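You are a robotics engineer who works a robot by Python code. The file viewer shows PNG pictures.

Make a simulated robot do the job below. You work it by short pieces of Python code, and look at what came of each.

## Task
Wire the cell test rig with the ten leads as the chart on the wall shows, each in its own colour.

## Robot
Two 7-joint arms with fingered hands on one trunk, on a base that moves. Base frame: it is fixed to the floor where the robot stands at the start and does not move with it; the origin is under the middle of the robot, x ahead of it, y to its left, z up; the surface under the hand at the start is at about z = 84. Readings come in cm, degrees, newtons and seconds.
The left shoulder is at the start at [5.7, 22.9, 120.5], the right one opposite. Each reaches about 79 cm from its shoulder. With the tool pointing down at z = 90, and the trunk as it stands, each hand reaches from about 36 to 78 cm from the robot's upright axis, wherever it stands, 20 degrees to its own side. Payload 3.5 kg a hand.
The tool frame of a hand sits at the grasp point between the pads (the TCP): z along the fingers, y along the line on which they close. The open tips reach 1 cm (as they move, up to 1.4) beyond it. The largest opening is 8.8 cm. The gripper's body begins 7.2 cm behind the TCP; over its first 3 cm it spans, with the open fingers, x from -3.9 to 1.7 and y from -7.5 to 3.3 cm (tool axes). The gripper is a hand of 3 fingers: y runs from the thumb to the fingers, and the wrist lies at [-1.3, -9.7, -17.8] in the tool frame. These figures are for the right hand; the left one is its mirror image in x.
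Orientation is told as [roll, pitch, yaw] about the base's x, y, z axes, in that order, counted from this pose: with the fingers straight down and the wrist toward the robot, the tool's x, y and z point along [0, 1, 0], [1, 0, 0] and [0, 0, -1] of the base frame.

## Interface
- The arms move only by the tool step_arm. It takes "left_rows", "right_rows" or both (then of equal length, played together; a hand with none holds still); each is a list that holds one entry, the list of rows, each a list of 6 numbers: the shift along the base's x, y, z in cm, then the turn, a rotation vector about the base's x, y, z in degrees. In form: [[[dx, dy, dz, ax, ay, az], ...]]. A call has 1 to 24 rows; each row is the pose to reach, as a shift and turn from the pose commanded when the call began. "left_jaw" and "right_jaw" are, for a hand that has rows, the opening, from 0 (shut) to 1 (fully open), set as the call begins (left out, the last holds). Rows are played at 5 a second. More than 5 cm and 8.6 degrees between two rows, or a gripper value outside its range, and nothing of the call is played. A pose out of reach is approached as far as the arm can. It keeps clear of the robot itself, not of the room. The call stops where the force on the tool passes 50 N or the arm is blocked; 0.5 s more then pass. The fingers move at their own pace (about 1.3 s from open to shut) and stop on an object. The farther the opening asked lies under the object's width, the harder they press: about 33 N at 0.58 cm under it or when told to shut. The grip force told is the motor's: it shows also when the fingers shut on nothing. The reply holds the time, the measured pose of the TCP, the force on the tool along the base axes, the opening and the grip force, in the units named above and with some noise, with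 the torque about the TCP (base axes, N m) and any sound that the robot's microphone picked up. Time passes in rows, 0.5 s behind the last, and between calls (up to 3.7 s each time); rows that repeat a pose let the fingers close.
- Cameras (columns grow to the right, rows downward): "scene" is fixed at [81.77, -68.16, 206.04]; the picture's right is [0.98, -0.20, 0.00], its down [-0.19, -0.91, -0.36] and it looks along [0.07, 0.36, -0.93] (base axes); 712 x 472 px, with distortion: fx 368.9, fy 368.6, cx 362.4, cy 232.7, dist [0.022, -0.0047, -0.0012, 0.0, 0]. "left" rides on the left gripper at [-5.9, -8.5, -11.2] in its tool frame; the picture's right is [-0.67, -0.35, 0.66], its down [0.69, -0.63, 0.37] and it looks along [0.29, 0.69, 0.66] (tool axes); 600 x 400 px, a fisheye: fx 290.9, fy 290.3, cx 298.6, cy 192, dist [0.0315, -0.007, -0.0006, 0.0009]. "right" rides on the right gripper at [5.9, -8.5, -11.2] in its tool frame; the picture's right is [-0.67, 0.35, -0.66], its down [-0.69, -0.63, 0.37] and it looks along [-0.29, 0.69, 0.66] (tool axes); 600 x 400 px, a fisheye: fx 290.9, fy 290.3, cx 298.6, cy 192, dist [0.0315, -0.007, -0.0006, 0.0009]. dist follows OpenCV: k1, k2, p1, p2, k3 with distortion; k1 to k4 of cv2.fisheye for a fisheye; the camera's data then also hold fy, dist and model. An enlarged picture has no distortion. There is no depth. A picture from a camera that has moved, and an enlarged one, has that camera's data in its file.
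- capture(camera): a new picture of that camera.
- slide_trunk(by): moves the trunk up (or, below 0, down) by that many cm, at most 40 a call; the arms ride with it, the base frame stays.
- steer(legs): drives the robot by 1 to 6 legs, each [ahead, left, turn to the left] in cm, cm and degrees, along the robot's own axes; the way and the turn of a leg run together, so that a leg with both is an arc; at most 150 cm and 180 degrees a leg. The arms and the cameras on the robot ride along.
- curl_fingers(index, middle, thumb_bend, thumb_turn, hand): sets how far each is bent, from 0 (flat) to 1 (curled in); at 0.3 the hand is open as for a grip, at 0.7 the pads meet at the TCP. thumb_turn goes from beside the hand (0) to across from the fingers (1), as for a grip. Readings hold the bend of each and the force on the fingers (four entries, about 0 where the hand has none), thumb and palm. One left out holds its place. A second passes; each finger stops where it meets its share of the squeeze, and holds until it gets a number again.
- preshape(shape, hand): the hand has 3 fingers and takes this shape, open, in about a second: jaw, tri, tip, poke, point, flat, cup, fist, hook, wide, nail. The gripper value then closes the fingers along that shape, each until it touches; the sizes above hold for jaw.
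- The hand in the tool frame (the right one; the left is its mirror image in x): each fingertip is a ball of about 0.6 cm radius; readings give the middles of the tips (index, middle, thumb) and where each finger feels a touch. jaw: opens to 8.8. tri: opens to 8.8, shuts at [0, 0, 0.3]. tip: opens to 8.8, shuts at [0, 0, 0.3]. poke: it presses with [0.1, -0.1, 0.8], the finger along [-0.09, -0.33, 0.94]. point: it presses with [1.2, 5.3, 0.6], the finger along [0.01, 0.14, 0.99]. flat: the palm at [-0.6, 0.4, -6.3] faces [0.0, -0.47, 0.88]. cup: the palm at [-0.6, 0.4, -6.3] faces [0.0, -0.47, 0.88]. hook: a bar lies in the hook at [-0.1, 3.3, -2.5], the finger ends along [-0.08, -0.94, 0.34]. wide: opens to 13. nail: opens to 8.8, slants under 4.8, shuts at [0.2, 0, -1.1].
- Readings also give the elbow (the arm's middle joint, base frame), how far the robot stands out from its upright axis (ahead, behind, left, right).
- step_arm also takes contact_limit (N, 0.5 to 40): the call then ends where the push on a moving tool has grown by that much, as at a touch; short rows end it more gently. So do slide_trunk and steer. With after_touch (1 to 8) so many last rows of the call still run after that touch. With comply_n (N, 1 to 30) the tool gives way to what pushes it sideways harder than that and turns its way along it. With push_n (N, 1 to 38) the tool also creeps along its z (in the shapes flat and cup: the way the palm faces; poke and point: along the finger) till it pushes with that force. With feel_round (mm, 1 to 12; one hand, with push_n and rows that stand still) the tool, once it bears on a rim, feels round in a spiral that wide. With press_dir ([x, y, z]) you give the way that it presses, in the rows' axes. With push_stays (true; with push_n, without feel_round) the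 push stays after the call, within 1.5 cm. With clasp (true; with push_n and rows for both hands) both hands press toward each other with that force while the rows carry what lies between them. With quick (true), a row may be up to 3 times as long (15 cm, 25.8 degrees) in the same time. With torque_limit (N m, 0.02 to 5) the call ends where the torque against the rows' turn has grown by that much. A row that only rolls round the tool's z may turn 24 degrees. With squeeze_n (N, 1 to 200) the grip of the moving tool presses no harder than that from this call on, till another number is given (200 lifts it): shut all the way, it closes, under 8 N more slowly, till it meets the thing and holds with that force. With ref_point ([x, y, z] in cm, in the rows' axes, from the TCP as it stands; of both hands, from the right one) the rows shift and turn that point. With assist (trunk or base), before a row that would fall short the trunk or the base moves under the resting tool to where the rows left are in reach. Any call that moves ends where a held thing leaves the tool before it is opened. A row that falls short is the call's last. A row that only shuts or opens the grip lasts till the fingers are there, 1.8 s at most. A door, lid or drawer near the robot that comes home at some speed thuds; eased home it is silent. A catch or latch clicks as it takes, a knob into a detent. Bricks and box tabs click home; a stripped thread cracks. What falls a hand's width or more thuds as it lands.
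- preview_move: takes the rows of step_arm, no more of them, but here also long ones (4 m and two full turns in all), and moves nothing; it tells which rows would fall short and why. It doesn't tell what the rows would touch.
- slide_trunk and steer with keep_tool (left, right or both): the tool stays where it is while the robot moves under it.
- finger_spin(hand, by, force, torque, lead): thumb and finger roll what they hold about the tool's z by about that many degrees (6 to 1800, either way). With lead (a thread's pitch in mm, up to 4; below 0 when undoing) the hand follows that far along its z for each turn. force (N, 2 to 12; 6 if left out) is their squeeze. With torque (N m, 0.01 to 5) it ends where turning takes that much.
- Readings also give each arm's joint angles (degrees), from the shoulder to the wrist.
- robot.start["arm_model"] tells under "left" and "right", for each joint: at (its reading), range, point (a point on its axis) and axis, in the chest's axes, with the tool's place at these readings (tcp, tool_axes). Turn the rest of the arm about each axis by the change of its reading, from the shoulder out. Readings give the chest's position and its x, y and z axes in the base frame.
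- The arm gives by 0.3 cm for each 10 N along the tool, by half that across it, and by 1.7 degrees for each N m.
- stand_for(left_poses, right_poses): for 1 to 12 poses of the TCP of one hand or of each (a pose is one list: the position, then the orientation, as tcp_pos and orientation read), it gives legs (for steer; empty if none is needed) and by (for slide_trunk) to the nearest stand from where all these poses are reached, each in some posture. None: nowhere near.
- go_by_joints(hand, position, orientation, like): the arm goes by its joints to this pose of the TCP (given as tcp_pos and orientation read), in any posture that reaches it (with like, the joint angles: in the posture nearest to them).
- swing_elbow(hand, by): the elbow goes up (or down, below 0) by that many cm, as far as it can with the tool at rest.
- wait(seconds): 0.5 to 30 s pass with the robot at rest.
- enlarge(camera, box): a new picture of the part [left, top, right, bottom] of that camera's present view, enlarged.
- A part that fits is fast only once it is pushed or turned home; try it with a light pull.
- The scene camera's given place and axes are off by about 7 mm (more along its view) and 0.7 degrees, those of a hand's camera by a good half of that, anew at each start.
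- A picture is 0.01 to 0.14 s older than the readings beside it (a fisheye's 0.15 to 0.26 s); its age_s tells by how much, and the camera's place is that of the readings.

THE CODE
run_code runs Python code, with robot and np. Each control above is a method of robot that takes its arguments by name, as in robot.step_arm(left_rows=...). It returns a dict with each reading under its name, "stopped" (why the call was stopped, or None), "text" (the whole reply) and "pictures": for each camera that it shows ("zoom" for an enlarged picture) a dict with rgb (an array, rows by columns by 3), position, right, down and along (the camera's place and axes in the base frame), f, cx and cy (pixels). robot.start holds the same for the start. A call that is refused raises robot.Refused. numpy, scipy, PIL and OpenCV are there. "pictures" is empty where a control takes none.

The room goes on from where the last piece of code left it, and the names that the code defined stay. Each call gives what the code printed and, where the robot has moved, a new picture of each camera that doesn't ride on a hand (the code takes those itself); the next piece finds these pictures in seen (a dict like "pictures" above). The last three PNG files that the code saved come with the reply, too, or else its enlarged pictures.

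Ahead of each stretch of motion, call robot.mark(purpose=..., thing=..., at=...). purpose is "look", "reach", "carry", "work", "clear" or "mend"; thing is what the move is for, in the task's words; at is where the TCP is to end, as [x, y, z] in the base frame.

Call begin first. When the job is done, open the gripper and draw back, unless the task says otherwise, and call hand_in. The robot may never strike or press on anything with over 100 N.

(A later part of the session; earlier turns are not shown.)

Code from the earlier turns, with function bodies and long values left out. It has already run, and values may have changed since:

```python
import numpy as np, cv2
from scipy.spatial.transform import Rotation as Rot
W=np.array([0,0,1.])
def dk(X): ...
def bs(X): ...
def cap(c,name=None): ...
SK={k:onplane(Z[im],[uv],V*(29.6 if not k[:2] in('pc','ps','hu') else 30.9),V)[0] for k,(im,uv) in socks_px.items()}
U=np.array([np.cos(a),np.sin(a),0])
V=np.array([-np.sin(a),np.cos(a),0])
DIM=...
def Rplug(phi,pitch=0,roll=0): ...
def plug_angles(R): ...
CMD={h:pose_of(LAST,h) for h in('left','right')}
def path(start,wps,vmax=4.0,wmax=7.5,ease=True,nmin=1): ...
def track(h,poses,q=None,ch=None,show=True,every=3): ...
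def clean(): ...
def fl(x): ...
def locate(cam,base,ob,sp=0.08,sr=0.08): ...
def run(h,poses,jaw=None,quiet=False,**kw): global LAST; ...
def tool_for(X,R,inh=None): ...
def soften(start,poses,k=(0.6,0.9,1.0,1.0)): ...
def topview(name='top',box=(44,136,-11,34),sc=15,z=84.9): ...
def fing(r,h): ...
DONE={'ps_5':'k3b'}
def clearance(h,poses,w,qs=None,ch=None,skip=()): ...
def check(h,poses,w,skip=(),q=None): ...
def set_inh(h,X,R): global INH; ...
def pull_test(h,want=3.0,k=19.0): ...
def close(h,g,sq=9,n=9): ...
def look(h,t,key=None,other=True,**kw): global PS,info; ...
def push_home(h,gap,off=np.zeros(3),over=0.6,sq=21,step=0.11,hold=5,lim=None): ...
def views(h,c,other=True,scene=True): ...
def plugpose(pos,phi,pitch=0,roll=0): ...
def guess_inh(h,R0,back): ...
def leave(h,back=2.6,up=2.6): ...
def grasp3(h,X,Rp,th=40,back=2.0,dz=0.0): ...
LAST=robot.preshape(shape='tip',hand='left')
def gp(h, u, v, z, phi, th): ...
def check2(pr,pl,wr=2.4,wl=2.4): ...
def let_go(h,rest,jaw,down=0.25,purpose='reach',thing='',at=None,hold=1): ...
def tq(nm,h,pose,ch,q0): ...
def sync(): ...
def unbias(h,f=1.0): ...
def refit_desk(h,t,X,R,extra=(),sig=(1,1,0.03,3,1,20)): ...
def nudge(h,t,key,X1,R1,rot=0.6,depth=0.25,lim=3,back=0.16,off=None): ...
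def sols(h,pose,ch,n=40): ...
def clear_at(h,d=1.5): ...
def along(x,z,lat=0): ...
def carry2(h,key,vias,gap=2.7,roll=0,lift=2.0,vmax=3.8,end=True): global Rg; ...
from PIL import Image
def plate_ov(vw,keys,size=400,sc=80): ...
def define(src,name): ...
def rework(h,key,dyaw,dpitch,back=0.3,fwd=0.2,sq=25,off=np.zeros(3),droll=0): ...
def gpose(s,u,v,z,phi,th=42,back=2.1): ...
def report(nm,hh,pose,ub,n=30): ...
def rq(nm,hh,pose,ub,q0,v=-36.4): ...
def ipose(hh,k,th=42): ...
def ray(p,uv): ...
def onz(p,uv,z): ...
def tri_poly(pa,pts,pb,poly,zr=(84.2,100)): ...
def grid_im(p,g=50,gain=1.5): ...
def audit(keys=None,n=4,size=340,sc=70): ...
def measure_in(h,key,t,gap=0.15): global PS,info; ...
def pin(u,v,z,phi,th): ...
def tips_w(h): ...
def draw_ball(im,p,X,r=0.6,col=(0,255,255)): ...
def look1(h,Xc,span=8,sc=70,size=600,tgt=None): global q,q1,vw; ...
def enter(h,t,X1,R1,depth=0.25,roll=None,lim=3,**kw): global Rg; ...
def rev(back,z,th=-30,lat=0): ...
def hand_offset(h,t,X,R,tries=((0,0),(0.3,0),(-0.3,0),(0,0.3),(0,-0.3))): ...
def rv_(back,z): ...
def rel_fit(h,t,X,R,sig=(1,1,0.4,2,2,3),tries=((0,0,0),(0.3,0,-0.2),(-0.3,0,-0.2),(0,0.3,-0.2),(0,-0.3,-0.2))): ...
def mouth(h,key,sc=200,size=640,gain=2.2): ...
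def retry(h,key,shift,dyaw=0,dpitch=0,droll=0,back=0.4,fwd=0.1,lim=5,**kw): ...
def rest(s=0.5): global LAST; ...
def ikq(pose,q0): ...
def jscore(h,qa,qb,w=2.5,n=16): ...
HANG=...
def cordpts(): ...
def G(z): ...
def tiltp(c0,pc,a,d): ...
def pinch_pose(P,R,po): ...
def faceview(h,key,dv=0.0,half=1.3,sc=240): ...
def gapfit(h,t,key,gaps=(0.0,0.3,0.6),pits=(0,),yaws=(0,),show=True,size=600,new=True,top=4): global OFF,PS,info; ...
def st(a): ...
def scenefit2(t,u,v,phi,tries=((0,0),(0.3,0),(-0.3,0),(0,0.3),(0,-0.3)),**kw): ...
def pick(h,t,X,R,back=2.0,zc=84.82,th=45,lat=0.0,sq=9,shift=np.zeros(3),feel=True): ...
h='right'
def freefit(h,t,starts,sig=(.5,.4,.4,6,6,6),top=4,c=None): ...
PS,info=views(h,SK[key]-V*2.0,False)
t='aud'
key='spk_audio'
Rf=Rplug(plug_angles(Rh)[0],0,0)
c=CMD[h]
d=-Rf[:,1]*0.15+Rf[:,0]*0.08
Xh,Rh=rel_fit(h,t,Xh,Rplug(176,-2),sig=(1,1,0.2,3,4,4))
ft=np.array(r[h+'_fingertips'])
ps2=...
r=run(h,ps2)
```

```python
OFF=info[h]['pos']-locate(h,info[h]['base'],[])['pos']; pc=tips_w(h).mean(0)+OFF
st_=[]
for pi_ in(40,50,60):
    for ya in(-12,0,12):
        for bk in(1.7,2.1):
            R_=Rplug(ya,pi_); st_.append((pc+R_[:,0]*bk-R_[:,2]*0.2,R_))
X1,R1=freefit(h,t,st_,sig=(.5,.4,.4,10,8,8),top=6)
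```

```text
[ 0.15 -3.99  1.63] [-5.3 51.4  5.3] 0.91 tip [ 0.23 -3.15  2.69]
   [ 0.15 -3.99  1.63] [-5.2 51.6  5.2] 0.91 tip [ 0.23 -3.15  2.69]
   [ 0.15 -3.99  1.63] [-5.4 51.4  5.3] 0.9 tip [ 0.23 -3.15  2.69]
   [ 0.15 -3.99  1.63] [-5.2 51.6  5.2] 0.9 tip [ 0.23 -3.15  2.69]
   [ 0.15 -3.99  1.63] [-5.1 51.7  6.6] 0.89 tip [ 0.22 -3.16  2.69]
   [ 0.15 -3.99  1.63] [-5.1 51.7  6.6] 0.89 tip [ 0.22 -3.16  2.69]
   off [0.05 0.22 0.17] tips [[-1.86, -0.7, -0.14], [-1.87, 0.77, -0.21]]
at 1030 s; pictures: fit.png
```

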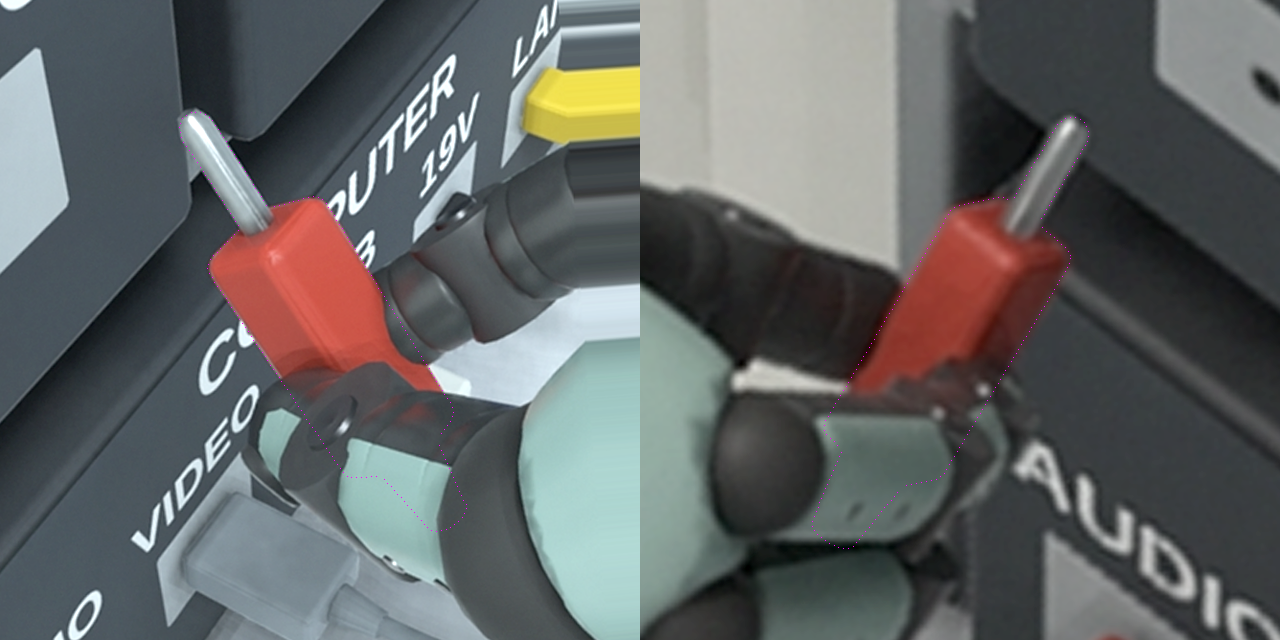

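```python
set_inh(h,X1,R1); tl=DIM[t][3]; rt=0.17
Rg=Rplug(-1.5,40,5); tgt=tool_for(SK[key]-V*0.65-Rg[:,0]*(tl-rt),Rg)
ps=path(CMD[h],[tgt],vmax=0.7,wmax=3,ease=True)+[tgt]
print(dk(tgt[1][:,2]),clearance(h,ps,0.6))
robot.mark(purpose='work',thing='red plug into SPEAKER AUDIO',at=fl(tgt[0]+W*2))
r=run(h,ps); fing(r,h); rest()
PS,info=views(h,SK[key]-V*1.8-W*1.0,False); OFF=info[h]['pos']-locate(h,info[h]['base'],[])['pos']; pc=tips_w(h).mean(0)+OFF
X1,R1=freefit(h,t,[(pc+Rplug(ya,pi_)[:,0]*1.87+Rplug(ya,pi_)[:,2]*0.15,Rplug(ya,pi_,5)) for pi_ in(36,42,48) for ya in(-6,2)],sig=(.5,.4,.4,8,8,8),top=3)
print('ball',dk(X1+R1[:,0]*(tl-rt)-SK[key]))
```

```text
[-0.03  0.58 -0.81] {'dev': (2.28, 'itip', 5), 'desk': (14.65, 'tip2', 5), 'wall': (15.88, 'itip', 5), 'plugs': (9.22, 'ttip:pc_audio', 6), 'cords': (19.64, 'imcp', 5), 'arm': (15.73, 'wrist', 0)}
t 1031.8 right tcp [51.05 28.02 98.71] ang [ 2.3 -4.5  0.6] F [ 0.3 -0.1  0.2] w 0.34 gf 3.7 q [111, 10, -119, 55, -126, 95, -39] {}
   tips [[0.03, 0.63, 0.34], [-0.71, -0.27, -4.72], [0.23, -0.92, 0.25]] ff [3.5, 0.0, 0.0, 0.1, 3.4, 0.0] touch [[0.16, 0.72, 0.41], None, [0.09, -0.4, 0.17]] bend [0.67, 0.99, 0.68, 1.0]
   [ 0.13 -1.51 -0.84] [-6.9 38.7  4.5] 0.87 tip [ 0.25 -0.47  0.  ]
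   [ 0.13 -1.51 -0.84] [-6.8 38.9  4.5] 0.86 tip [ 0.25 -0.47  0.01]
   [ 0.08 -1.55 -0.79] [-1.9 44.   4.5] 0.71 tip [ 0.11 -0.58  0.14]
   off [0.03 0.24 0.09] tips [[-1.94, -0.72, -0.17], [-1.92, 0.84, -0.05]]
ball [ 0.24 -0.6  -0.1 ]
at 1032 s; pictures: scene, fit.png
```

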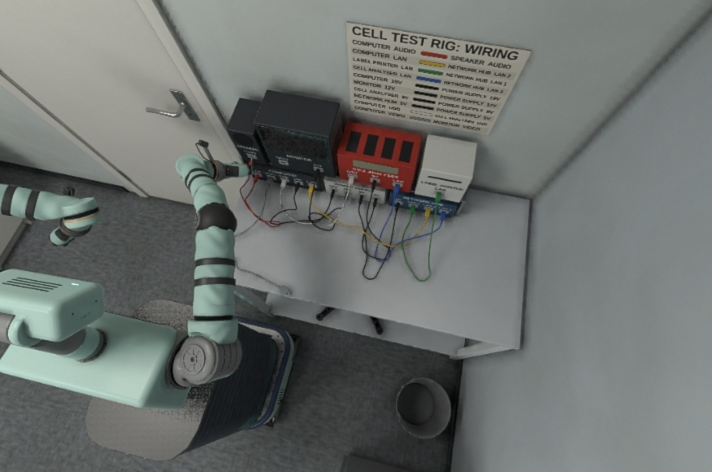

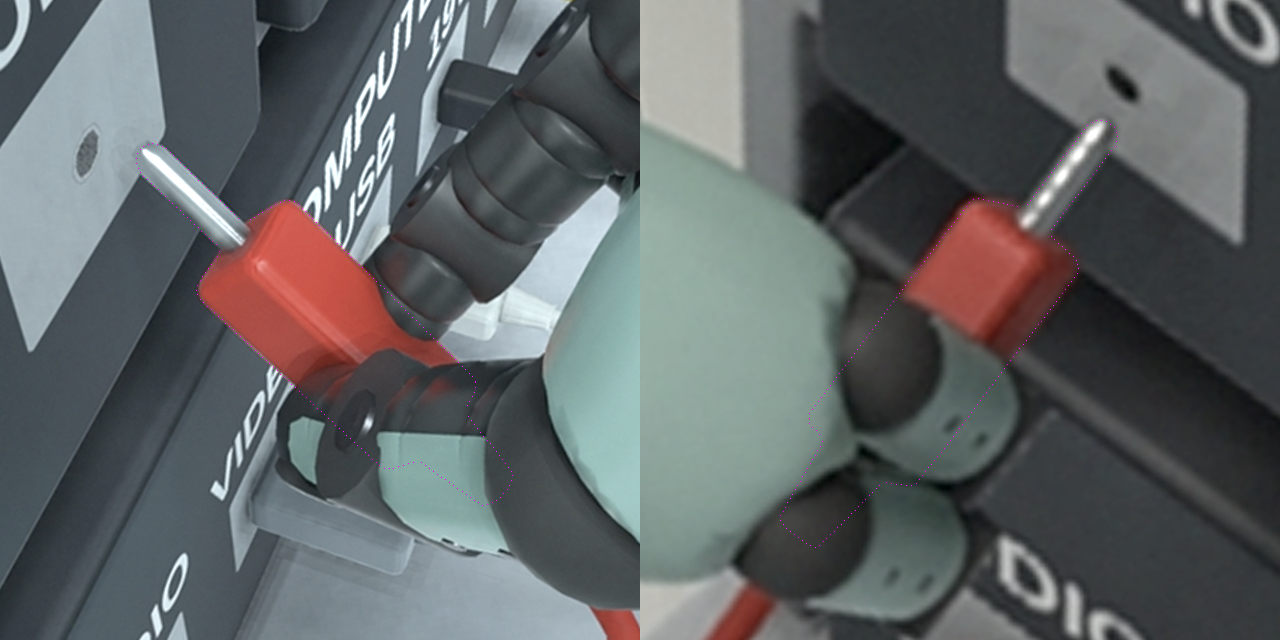

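```python
c=CMD[h]; d=bs([-0.22,0.28,0.1]); ps=[(c[0]+d*f,c[1]) for f in(0.5,0.9,1,1)]
r=run(h,ps); fing(r,h); rest()
PS,info=views(h,SK[key]-V*1.5-W*0.8,False); OFF=info[h]['pos']-locate(h,info[h]['base'],[])['pos']
X1,R1=freefit(h,t,[(X1+d,Rplug(ya,39,4.5)) for ya in(-7,0,5)],sig=(.4,.4,.4,6,6,6),top=3)
print('ball',dk(X1+R1[:,0]*(tl-rt)-SK[key]))
```

```text
t 1033.3 right tcp [50.87 28.39 98.83] ang [ 2.3 -4.4  0.5] F [-1.1  0.5  0.1] w 0.38 gf 4.3 q [110, 10, -119, 53, -125, 95, -40] {}
   tips [[0.03, 0.63, 0.34], [-0.71, -0.27, -4.72], [0.23, -0.92, 0.25]] ff [3.3, 0.0, 0.0, 0.0, 3.3, 0.0] touch [[0.06, 0.71, 0.36], None, [0.1, -0.37, 0.26]] bend [0.67, 0.99, 0.67, 1.0]
   [-0.19 -1.25 -0.73] [-6.7 38.3  6.7] 0.86 tip [-0.07 -0.2   0.11]
   [-0.19 -1.25 -0.73] [-6.8 38.2  5. ] 0.85 tip [-0.06 -0.19  0.1 ]
   [-0.19 -1.25 -0.73] [-6.6 38.4  7.8] 0.84 tip [-0.07 -0.2   0.11]
   off [-0.04  0.21  0.03] tips [[-1.91, -0.77, -0.24], [-1.89, 0.79, -0.18]]
ball [-0.08 -0.33  0.  ]
at 1034 s; pictures: scene, fit.png
```

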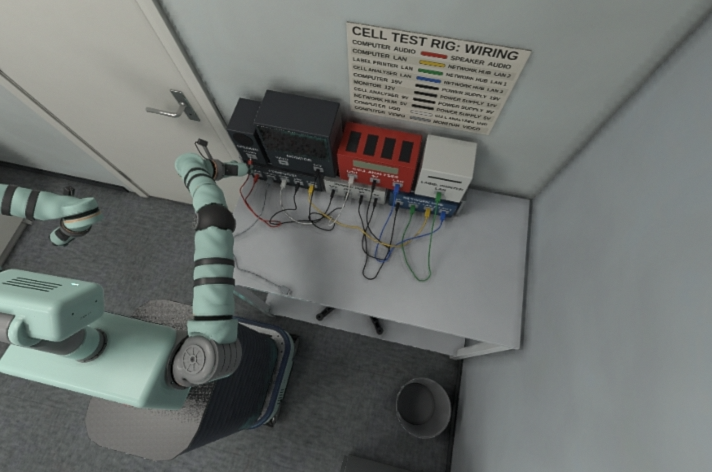

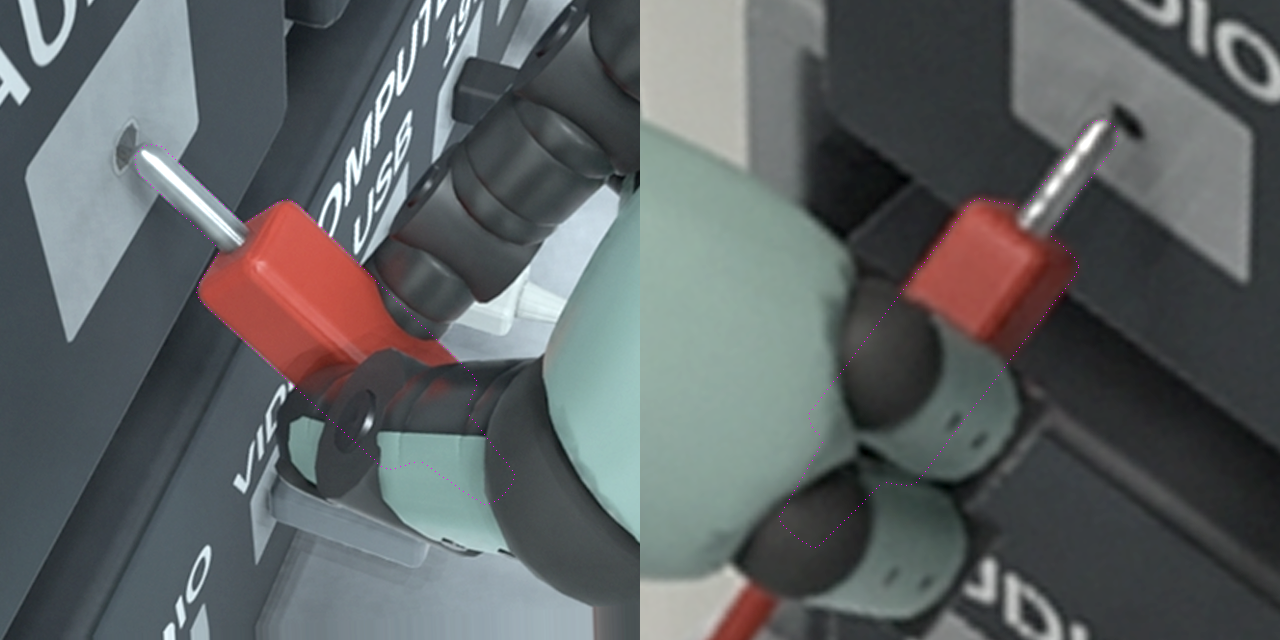

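```python
c=CMD[h]; ax=R1[:,0]
ds=[bs([0.04,0.12,0]),bs([0.05,0.22,0]),bs([0.05,0.3,0]),bs([0.05,0.33,0])+ax*0.05,bs([0.05,0.33,0])+ax*0.12]; ds+=[ds[-1]]*2
r=run(h,[(c[0]+d,c[1]) for d in ds],contact_limit=2.2); fing(r,h); rest(); print(dk(LAST.get(h+'_mean force',[0,0,0])))
X_,R_=gapfit(h,t,key,gaps=(1.1,1.25),pits=(36,42),yaws=(-6,0)); a=Image.open('fit.png').copy(); faceview(h,key); a.save('a.png'); clean()
```

```text
t 1035.3 right tcp [50.75 28.74 99.01] ang [ 2.2 -4.5  0.6] F [ 0.2 -0.6 -1.3] w 0.25 gf 4.3 q [110, 9, -119, 51, -125, 95, -42] {}
   tips [[0.1, 0.78, 0.41], [-0.71, -0.27, -4.72], [0.17, -0.94, 0.36]] ff [4.8, 0.1, 0.0, 0.0, 4.2, 0.1] touch [[0.15, 0.57, 0.42], None, [0.12, -0.56, 0.31]] bend [0.67, 0.99, 0.68, 1.0]
[ 0.97 -0.52  0.  ]
   [-0.14 -0.87 -0.75] [-9.2 37.   5.7] 0.89 at mouth [ 0.   -0.   -0.09]
   [-0.14 -0.87 -0.74] [-9.5 36.5  3.5] 0.89 at mouth [ 0.    0.   -0.09]
   [-0.14 -0.87 -0.75] [-9.3 36.8  5.8] 0.89 at mouth [ 0.01  0.   -0.09]
   [-0.14 -0.87 -0.75] [-9.6 36.3  3.6] 0.88 at mouth [ 0.01  0.   -0.1 ]
   off [ 0.15  0.26 -0.01] pinch in plug frame [[-1.65, -0.96, -0.27], [-1.84, 0.75, -0.17]]
  view dir [ 0.57  0.34 -0.74] mouth [0.47 0.43]
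at 1036 s; pictures: scene, fit.png, a.png
```

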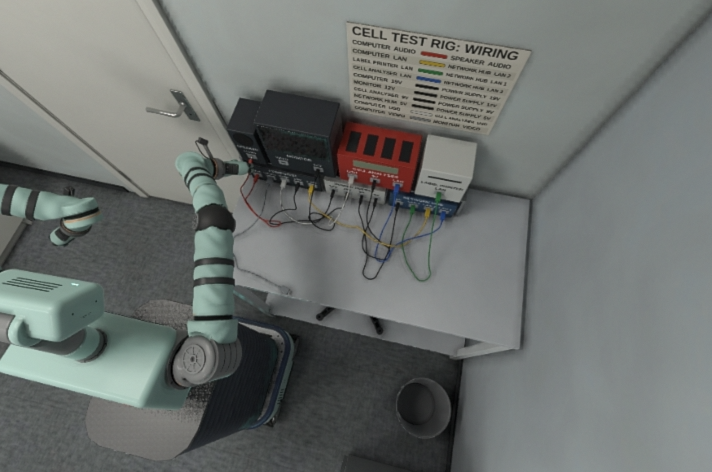

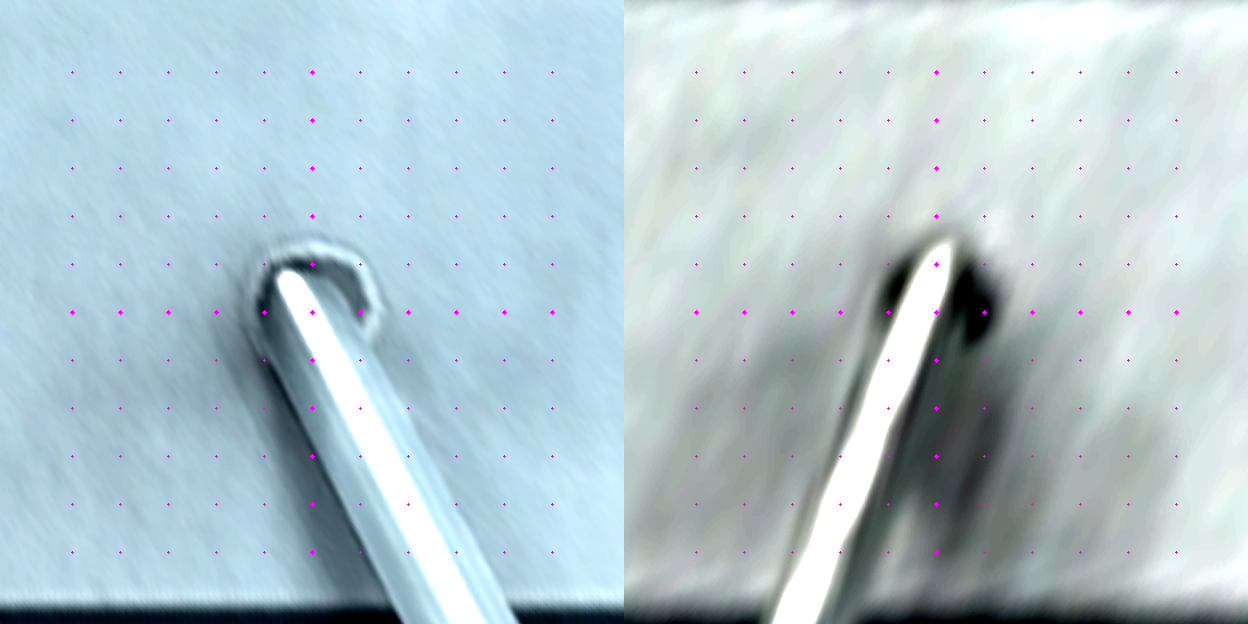

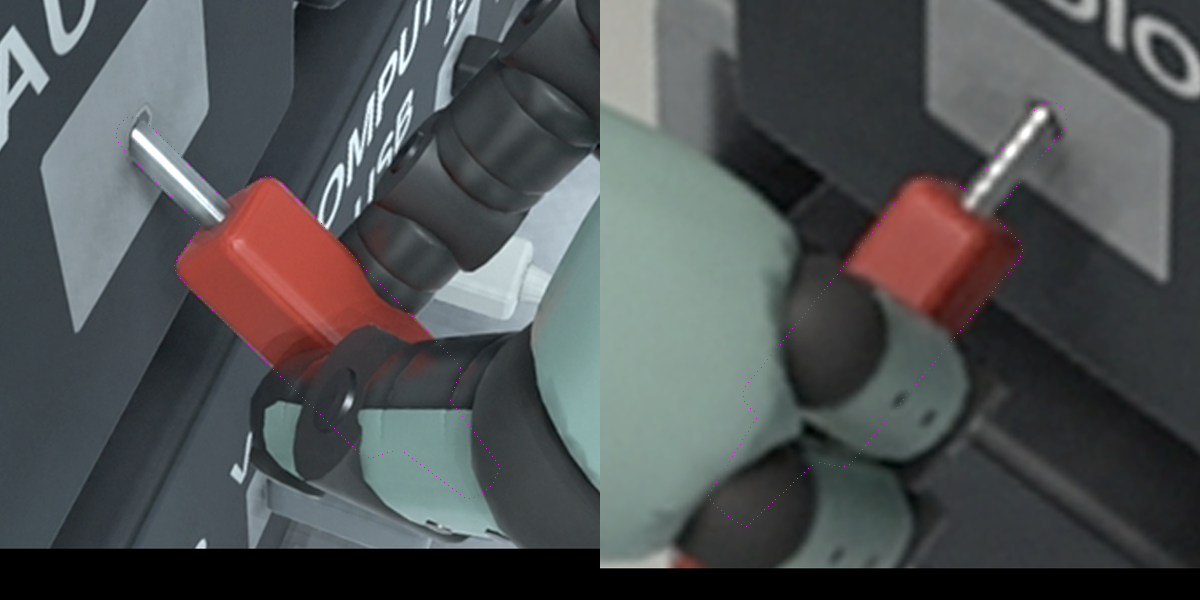

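```python
cA=CMD[h]; rad=2.98; d0=Rplug(-9,37)[:,0]
def arc(f,push): 
    d1=Rplug(-9*(1-f),37*(1-f))[:,0]; return (cA[0]-rad*(d1-d0)+d1*push,cA[1])
ps=[arc(0.02,0.07)]+[arc(f,0.12+0.1*f) for f in np.arange(0.07,0.57,0.07)]; ps+=[ps[-1]]*2
r=run(h,ps,jaw=0,squeeze_n=4.5); fing(r,h); print(dk(r.get(h+'_mean force',[0,0,0])))
X_,R_=gapfit(h,t,key,gaps=(1.0,1.2),pits=(12,18,26),yaws=(-5,))
```

```text
t 1038.1 right tcp [50.99 28.47 99.94] ang [ 2.2 -4.3  0.6] F [ 0.3 -1.2 -0.3] w 0.44 gf 3.3 q [112, 11, -119, 54, -125, 95, -41] {}
   tips [[0.08, 0.89, 0.42], [-0.65, -0.24, -4.55], [0.15, -0.99, 0.25]] ff [3.7, 0.1, 0.1, 0.0, 3.2, 0.0] touch [[0.14, 0.53, 0.39], None, [0.03, -0.59, 0.28]] bend [0.66, 0.97, 0.68, 1.0]
[-0.02 -0.95 -0.47]
   [-0.11 -1.12 -0.4 ] [-5.9 16.6  0.9] 0.87 at mouth [ 0.   -0.   -0.07]
   [-0.12 -1.12 -0.4 ] [-5.6 16.9  0.9] 0.87 at mouth [-0.01  0.   -0.06]
   [-0.11 -1.13 -0.4 ] [-6.5 15.7  1.1] 0.86 at mouth [ 0.01  0.   -0.08]
   [-0.12 -1.12 -0.4 ] [-6.2 15.9  0.9] 0.85 at mouth [ 0.01 -0.   -0.08]
   off [-0.05  0.26  0.08] pinch in plug frame [[-1.31, -1.02, -0.26], [-1.55, 0.84, -0.01]]
at 1038 s; pictures: scene, fit.png
```

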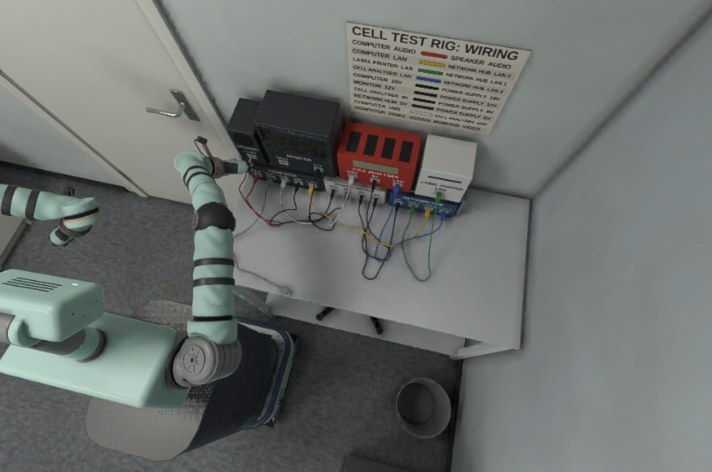

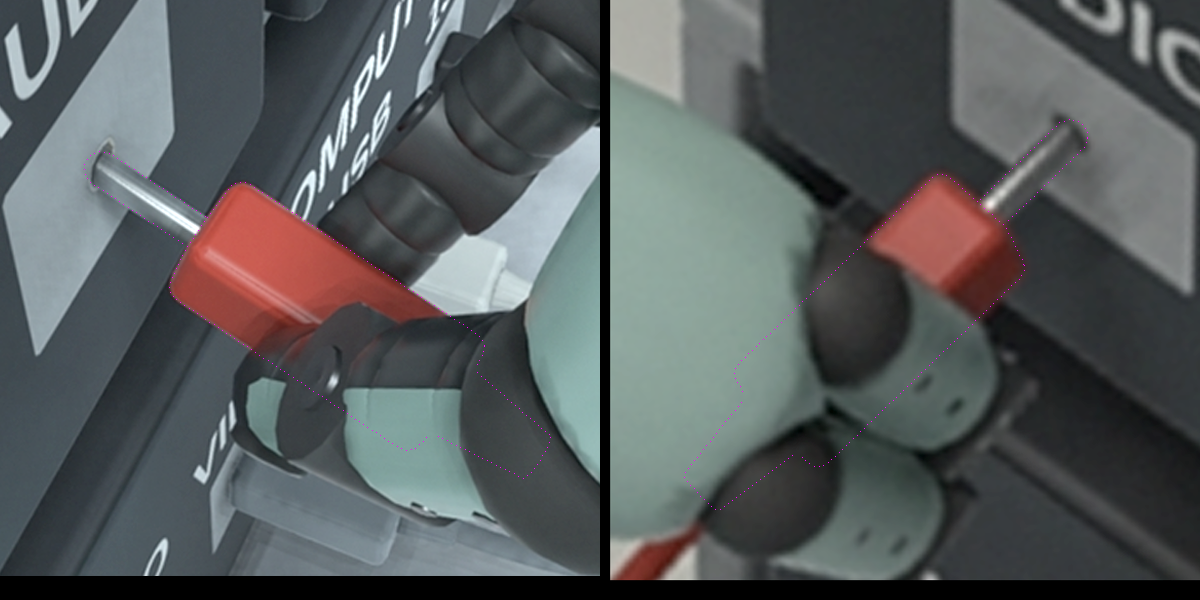

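```python
cB=CMD[h]; ft=np.array(LAST[h+'_fingertips']); pcB=cB[0]+cB[1]@((ft[0]+ft[2])/2); rad=2.6; d0=Rplug(-6,16.5)[:,0]
def arc2(f,push): 
    d1=Rplug(-6*(1-f),16.5*(1-f))[:,0]; return tiltp(cB,pcB,2.5*f,-rad*(d1-d0)+d1*push)
ps=[arc2(f,0.03+0.14*f) for f in np.arange(0.125,1.01,0.125)]; ps+=[ps[-1]]*2
r=run(h,ps,jaw=0,squeeze_n=6); fing(r,h); print(dk(r.get(h+'_mean force',[0,0,0])))
X_,R_=gapfit(h,t,key,gaps=(0.9,1.15),pits=(-3,4),yaws=(0,)); clear_at(h,1.15); clean()
```

```text
t 1040.9 right tcp [ 51.23  28.39 100.77] ang [ 2.1 -2.   0.4] F [-0.8 -0.2 -0.8] w 0.51 gf 2.9 q [113, 12, -119, 58, -126, 95, -37] {}
   tips [[0.08, 0.89, 0.42], [-0.65, -0.24, -4.55], [0.01, -1.02, 0.22]] ff [3.1, 0.1, 0.0, 0.0, 3.4, 0.0] touch [[-0.01, 0.46, 0.43], None, [0.16, -0.61, 0.28]] bend [0.66, 0.97, 0.67, 1.0]
[-0.03 -0.42 -0.96]
   [ 0.03 -1.16 -0.09] [0.3 3.7 0.2] 0.94 at mouth [ 0.02 -0.   -0.01]
   [ 0.02 -1.17 -0.08] [-0.2  2.9  0. ] 0.91 at mouth [ 0.03  0.   -0.02]
   [ 0.02 -0.86 -0.07] [0.5 4.  0.6] 0.61 at mouth [ 0.02 -0.   -0.01]
   [ 0.02 -0.87 -0.06] [-0.2  2.9  0.9] 0.58 at mouth [ 0.02  0.   -0.02]
   off [-0.1   0.12  0.01] pinch in plug frame [[-1.46, -0.93, -0.08], [-1.68, 0.97, 0.06]]
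  clear [('itip', np.float64(0.71)), ('ttip', np.float64(0.83)), ('idip', np.float64(1.14)), ('tip2', np.float64(1.41))] (11.13, 'ttip:pc_audio', 0)
at 1041 s; pictures: scene, fit.png
```

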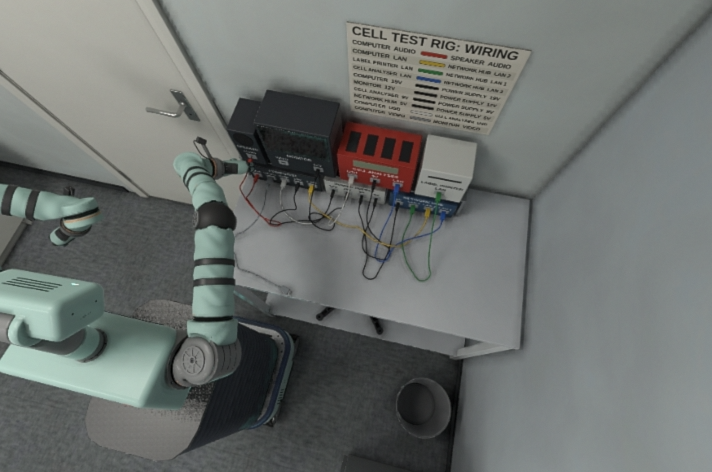

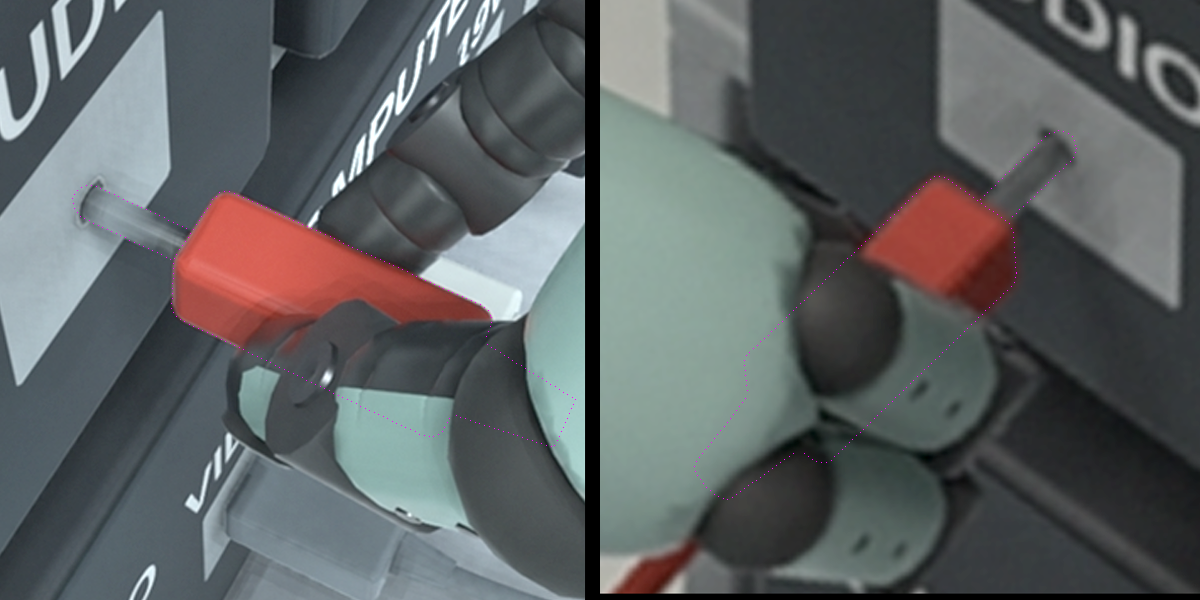

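```python
c0=CMD[h]; ps=[(c0[0]+V*x+W*0.1*min(1,x/0.25),c0[1]) for x in np.arange(0.08,0.9,0.08)]; ps+=[ps[-1]]*2
r=run(h,ps,jaw=0,squeeze_n=12); fing(r,h); print(dk(r.get(h+'_mean force',[0,0,0])),r.get('heard'))
if not r['stopped']: CMD[h]=ps[-1]
X_,R_=gapfit(h,t,key,gaps=(0.4,0.65,0.9),pits=(0,),yaws=(0,))
```

```text
t 1043.6 right tcp [ 51.24  29.09 100.97] ang [ 2.  -2.1  0.4] F [ 1.8 -9.4 -0.6] w 0.39 gf 12.7 q [112, 11, -119, 54, -126, 94, -40] {}
   tips [[0.21, 0.85, 0.41], [-0.71, -0.24, -4.88], [0.01, -0.97, 0.19]] ff [12.6, 0.0, 0.0, 0.1, 11.5, 0.0] touch [[0.35, 0.61, 0.43], None, [0.07, -0.45, 0.22]] bend [0.67, 1.0, 0.68, 1.0]
[ 2.26 -7.8  -1.79] None
   [ 0.06 -0.65  0.06] [ 3.5 -1.4 -1.8] 0.84 at mouth [ 0.02 -0.    0.05]
   [ 0.07 -0.65  0.06] [ 3.4 -1.7 -1.8] 0.82 at mouth [0.03 0.   0.04]
   [ 0.06 -0.65  0.07] [ 3.4 -1.5 -1.8] 0.81 at mouth [ 0.02 -0.    0.05]
   off [-0.04  0.25  0.05] pinch in plug frame [[-1.08, -0.86, -0.05], [-1.33, 0.96, 0.06]]
at 1044 s; pictures: scene, fit.png
```

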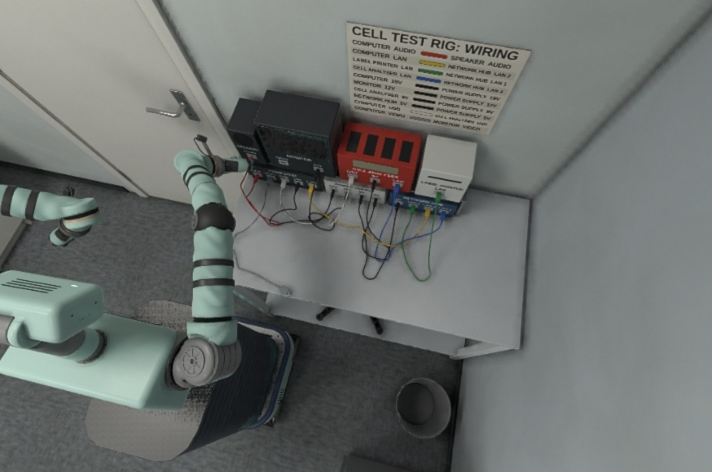

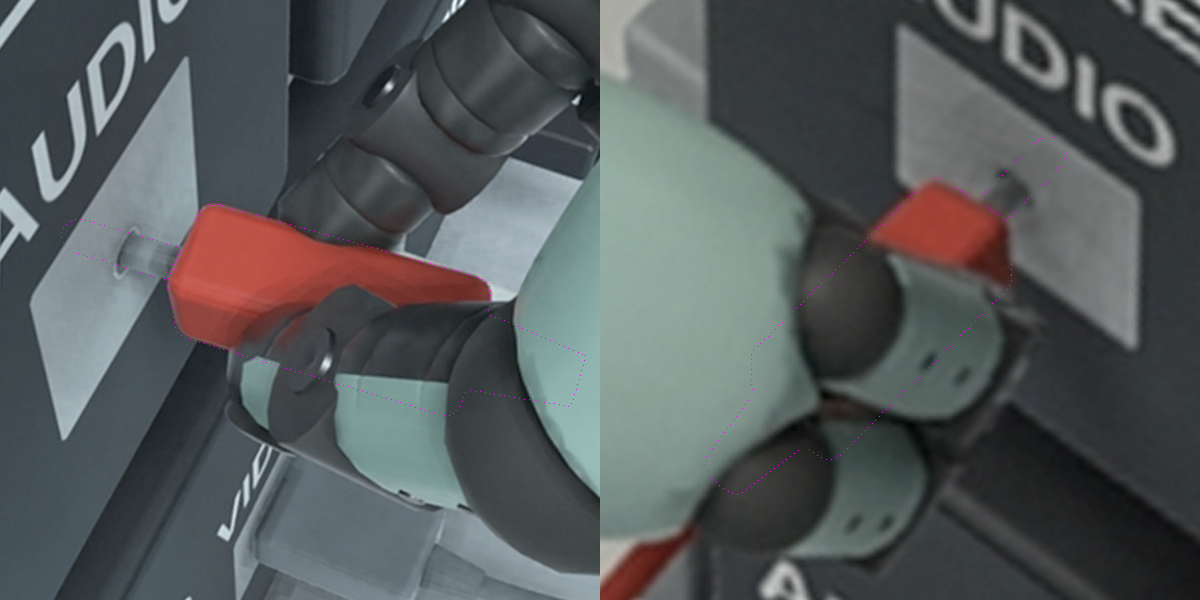

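```python
clear_at(h,0.7)
r=push_home(h,0.65,off=-W*0.12-U*0.13,over=0.3,sq=19,hold=4,step=0.09); print(r.get('heard'))
X_,R_=gapfit(h,t,key,gaps=(0.0,0.25,0.5),pits=(0,),yaws=(0,))
```

```text
clear [('itip', np.float64(0.28)), ('ttip', np.float64(0.4)), ('idip', np.float64(0.71)), ('tip2', np.float64(0.98))] (11.23, 'ttip:pc_audio', 0)
t 1047.1 right tcp [ 51.19  29.75 100.86] ang [ 2.  -2.1  0.4] F [  0.4 -11.2   0.7] w 0.33 gf 18.8 q [111, 9, -120, 49, -125, 94, -42] {'heard': 'snap'}
  !! stopped/off None 0.77 0.4
   tips [[0.08, 0.77, 0.37], [-0.71, -0.24, -4.88], [0.0, -0.81, 0.18]] ff [19.7, 0.0, 0.0, 0.0, 19.4, 0.0] touch [[0.09, 0.58, 0.41], None, [0.0, -0.49, 0.16]] bend [0.67, 1.0, 0.68, 1.0]
   mean [  0.25 -11.97   0.94]
snap
   [ 0.02  0.01 -0.01] [-0.2 -0.1 -0.1] 0.93 at mouth [ 0.02  0.   -0.01]
   [ 0.02  0.01 -0.01] [-0.3 -0.2 -0.1] 0.93 at mouth [ 0.02  0.   -0.01]
   [-0.02 -0.51 -0.01] [ 1.  -0.  -0.1] 0.48 at mouth [-0.03 -0.   -0.01]
   off [ 0.07  0.16 -0.01] pinch in plug frame [[-1.24, -0.96, -0.15], [-1.48, 0.61, -0.04]]
at 1047 s; pictures: scene, fit.png
```

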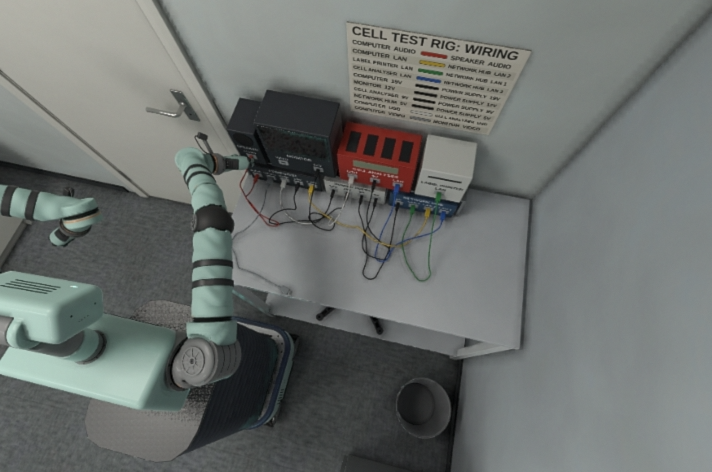

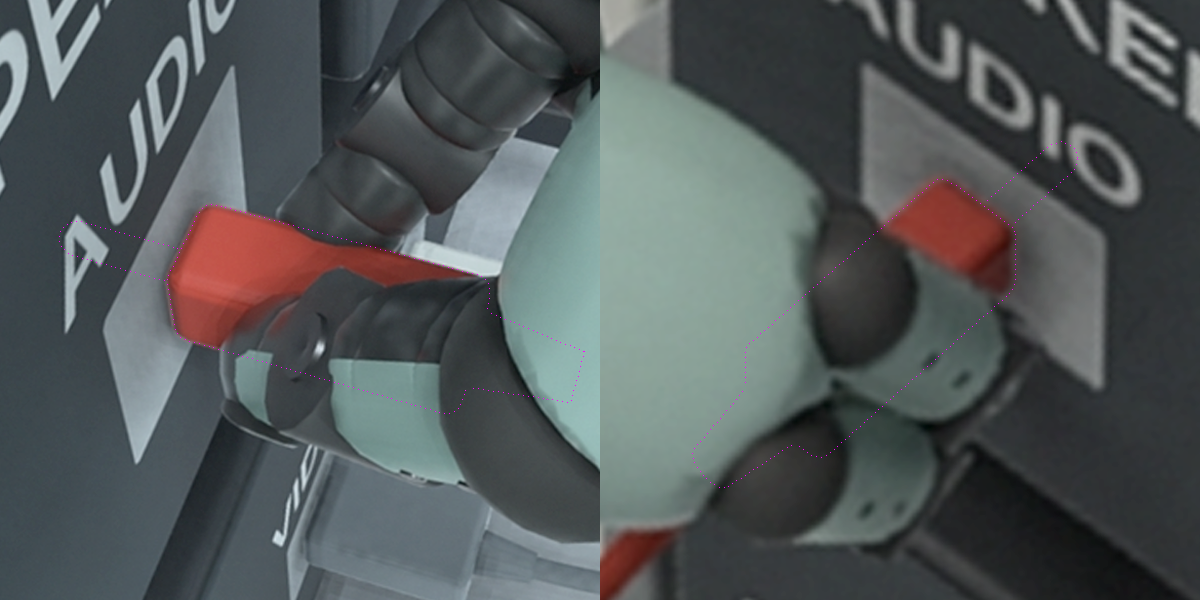

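```python
r=pull_test(h,want=2.5,k=18); X_,R_=gapfit(h,t,key,gaps=(0.0,0.2),pits=(0,),yaws=(0,),show=False)
DONE['spk_audio']='r_b'
HANG['red']=[(51,27.4,100.6),(51.3,24,98.3),(52.5,19,93),(55,15,88),(57,14,85.5)]
t='vid'; key='mon_video'
XA,RA=scenefit2('vid',72.3,-7.3,257); a=Image.open('fit.png').copy()
g=grasp3(h,XA,Rplug(plug_angles(RA)[0]),th=49,back=1.6); ap=(g[0]-RA[:,0]*0.3+W*2.6,g[1])
lv=leave(h)
ps=soften(CMD[h],lv+path(lv[-1],[gp(h,54,14,106,345,40),gp(h,64,0,100,295,45),ap],vmax=3.8))
check(h,ps,2.6,skip=('spk_audio',)); tr=track(h,ps,every=4)
topview('tv',(42,95,-12,34),18); a.save('a.png'); clean()
```

```text
t 1048.4 right tcp [ 51.24  29.69 100.78] ang [ 2.1 -2.   0.4] F [-1.9  1.7 -0.2] w 0.33 gf 19.2 q [112, 10, -120, 53, -126, 94, -40] {}
   pull 0.8 [-1.    1.79 -0.09]
   [0.01 0.01 0.01] [-0.3  0.1  1.5] 0.88 at mouth [ 0.01 -0.    0.01]
   [0.01 0.01 0.01] [-0.3  0.1  1.5] 0.88 at mouth [0.01 0.   0.01]
   off [ 0.    0.24 -0.03] pinch in plug frame [[-1.2, -1.05, -0.09], [-1.23, 0.66, -0.15]]
  scene fit [72.43 -7.29 84.72] [-105.7   -0.1    1.4] 0.52 
  check 25 rows {'dev': (0.8, 'itip', 1), 'desk': (3.05, 'mpip', 24), 'wall': (14.4, 'itip', 1), 'plugs': (11.14, 'ttip:pc_audio', 0), 'cords': (1.11, 'mdip', 0), 'arm': (7.89, 'wrist', 9)} | ik ok True [  88.   39. -115.   94.  -96.  116.   55.] | every row is in reach
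0 True [ 111.   10. -119.   51. -126.   93.  -41.] elb [ 60.  -2. 125.] wr [ 42.  17. 114.]
4 True [ 119.   16. -119.   68. -125.   97.  -36.] elb [ 62.  -3. 130.] wr [ 42.  14. 118.]
8 True [ 130.   20. -119.   93. -118.  113.  -15.] elb [ 63.  -5. 136.] wr [ 41.   4. 119.]
12 True [ 127.   22. -120.  100. -106.  123.    8.] elb [ 64.  -4. 135.] wr [ 43.   2. 116.]
16 True [ 114.   30. -119.  103.  -97.  122.   33.] elb [ 70.  -2. 130.] wr [ 49.   4. 110.]
20 True [  93.   38. -117.   96.  -94.  115.   54.] elb [ 77.  -1. 120.] wr [ 58.   6. 100.]
24 True [  88.   39. -115.   94.  -96.  116.   55.] elb [ 78.  -2. 118.] wr [59.  6. 98.]
at 1048 s; pictures: scene, fit.png, tv.png, a.png
```

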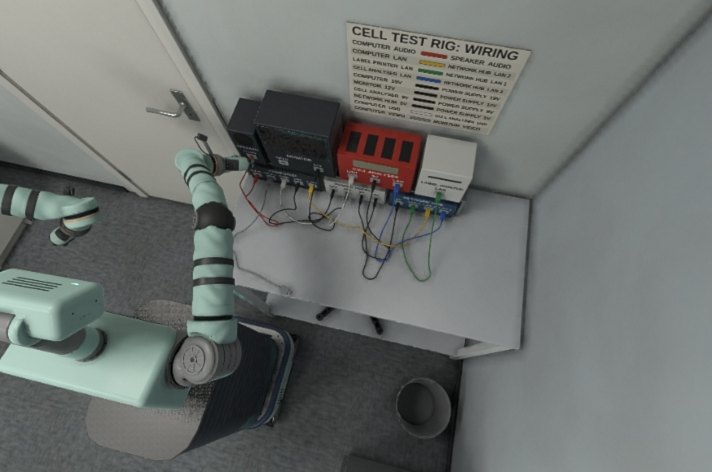

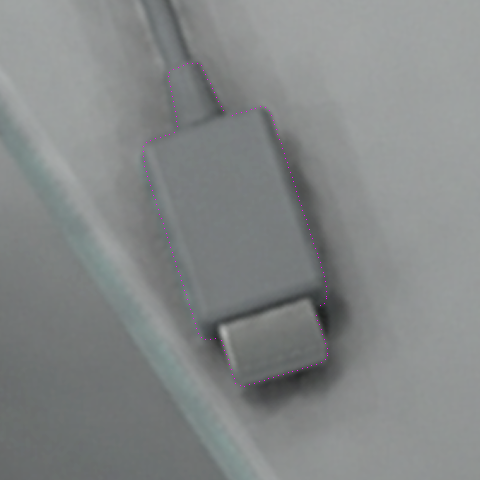

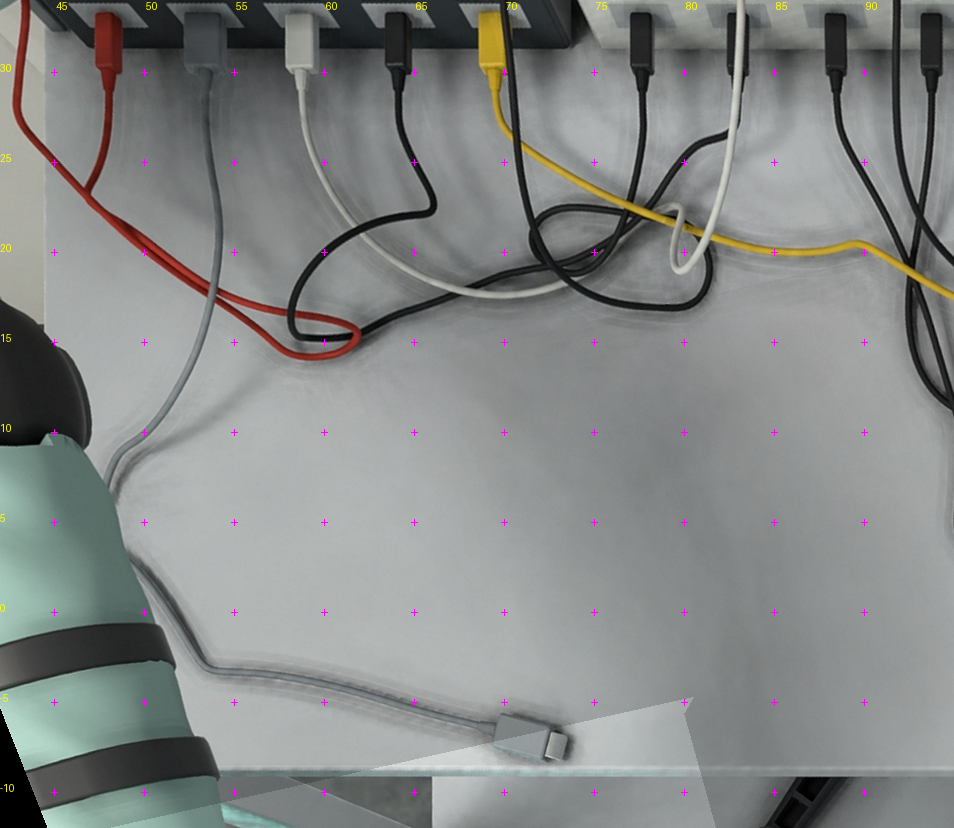

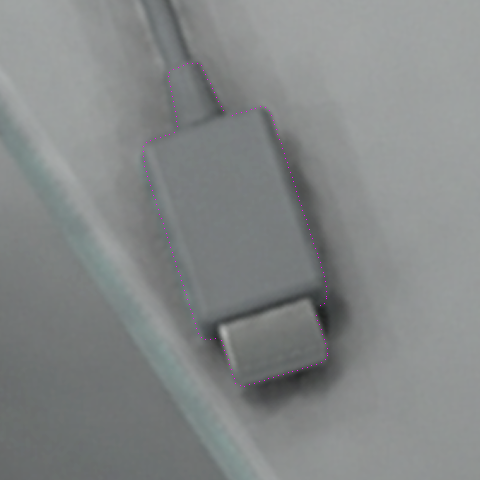

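```python
import inspect
print(len(ps)); 
for p in ps: print(dk(p[0]), np.round(Rot.from_matrix(p[1]@CMD[h][1].T).as_rotvec(degrees=True),0))
print(dk(CMD[h][0]), dk(XA), plug_angles(RA))
```

```text
    HS=hand_spheres(h,w); res={}; CP=cordpts()
        upd('cords',np.linalg.norm(C[:,None]-CP[None],axis=2).min(1)-rad-0.25,nm,i)
        upd('arm',(np.linalg.norm(C[:,None]-oc[None],axis=2)-orad[None]).min(1)-rad,nm,i)
    return res

25
[ 51.14  29.71 100.78] [0. 0. 0.]
[ 51.14  29.71 100.78] [0. 0. 0.]
[ 51.14  29.46 101.13] [0. 0. 0.]
[ 51.14  28.15 102.6 ] [0. 0. 0.]
[ 51.14  26.07 104.68] [0. 0. 0.]
[ 51.46  24.05 105.09] [ 0. -0. -3.]
[ 52.2   20.16 105.72] [ 1. -1. -8.]
[ 53.05  16.63 106.1 ] [  1.  -1. -13.]
[ 54.01  13.67 106.21] [  1.  -1. -18.]
[ 55.17  11.14 106.01] [  2.  -2. -25.]
[ 56.53   8.81 105.48] [  2.  -3. -32.]
[ 58.03   6.66 104.69] [  2.  -4. -39.]
[ 59.59   4.7  103.69] [  3.  -4. -47.]
[ 61.16   2.89 102.54] [  3.  -5. -54.]
[ 62.65   1.24 101.3 ] [  3.  -6. -61.]
[ 63.99  -0.28 100.02] [  4.  -7. -68.]
[65.25 -1.7  98.46] [  3.  -8. -76.]
[66.47 -3.03 96.51] [  3.  -9. -83.]
[67.64 -4.25 94.22] [  3. -10. -90.]
[68.78 -5.34 91.67] [  3. -11. -97.]
[69.87 -6.29 88.93] [   3.  -12. -104.]
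[70.19 -6.55 88.08] [   2.  -12. -106.]
[70.35 -6.67 87.65] [   2.  -12. -107.]
[70.4  -6.72 87.51] [   2.  -13. -108.]
[70.4  -6.72 87.51] [   2.  -13. -108.]
[ 51.14  29.71 100.78] [72.43 -7.29 84.72] [-105.72   -0.07    1.4 ]
at 1048 s; pictures: none, as the robot has not moved
```

```python
robot.mark(purpose='clear',thing='red lead in SPEAKER AUDIO',at=fl(ps[6][0]))
r=run(h,ps[:7],jaw=2.3,squeeze_n=9)
if not r['stopped']:
    robot.mark(purpose='reach',thing='free plug of the grey lead',at=fl(ps[-1][0]))
    r=run(h,ps[7:],jaw=2.85); rest()
    X,R=rel_fit(h,t,XA,RA)
```

```text
t 1051.2 right tcp [ 52.39  20.06 105.74] ang [-5.2 -1.   0.1] F [-0.7 -0.7 -0.4] w 2.55 gf 0.1 q [125, 20, -118, 82, -125, 108, -27] {}
t 1055.8 right tcp [70.36 -6.82 87.6 ] ang [-105.7    9.    -0.2] F [-0.  -0.2  1.2] w 2.92 gf 0.0 q [84, 42, -107, 95, -104, 123, 54] {}
  plug [72.12 -6.74 85.04] [-104.9   -0.4    0.8] q 0.92 tips in plug frame [[-1.5, -2.54, 2.4], [-1.47, 1.48, 2.49]]
at 1056 s; pictures: scene, off.png
```

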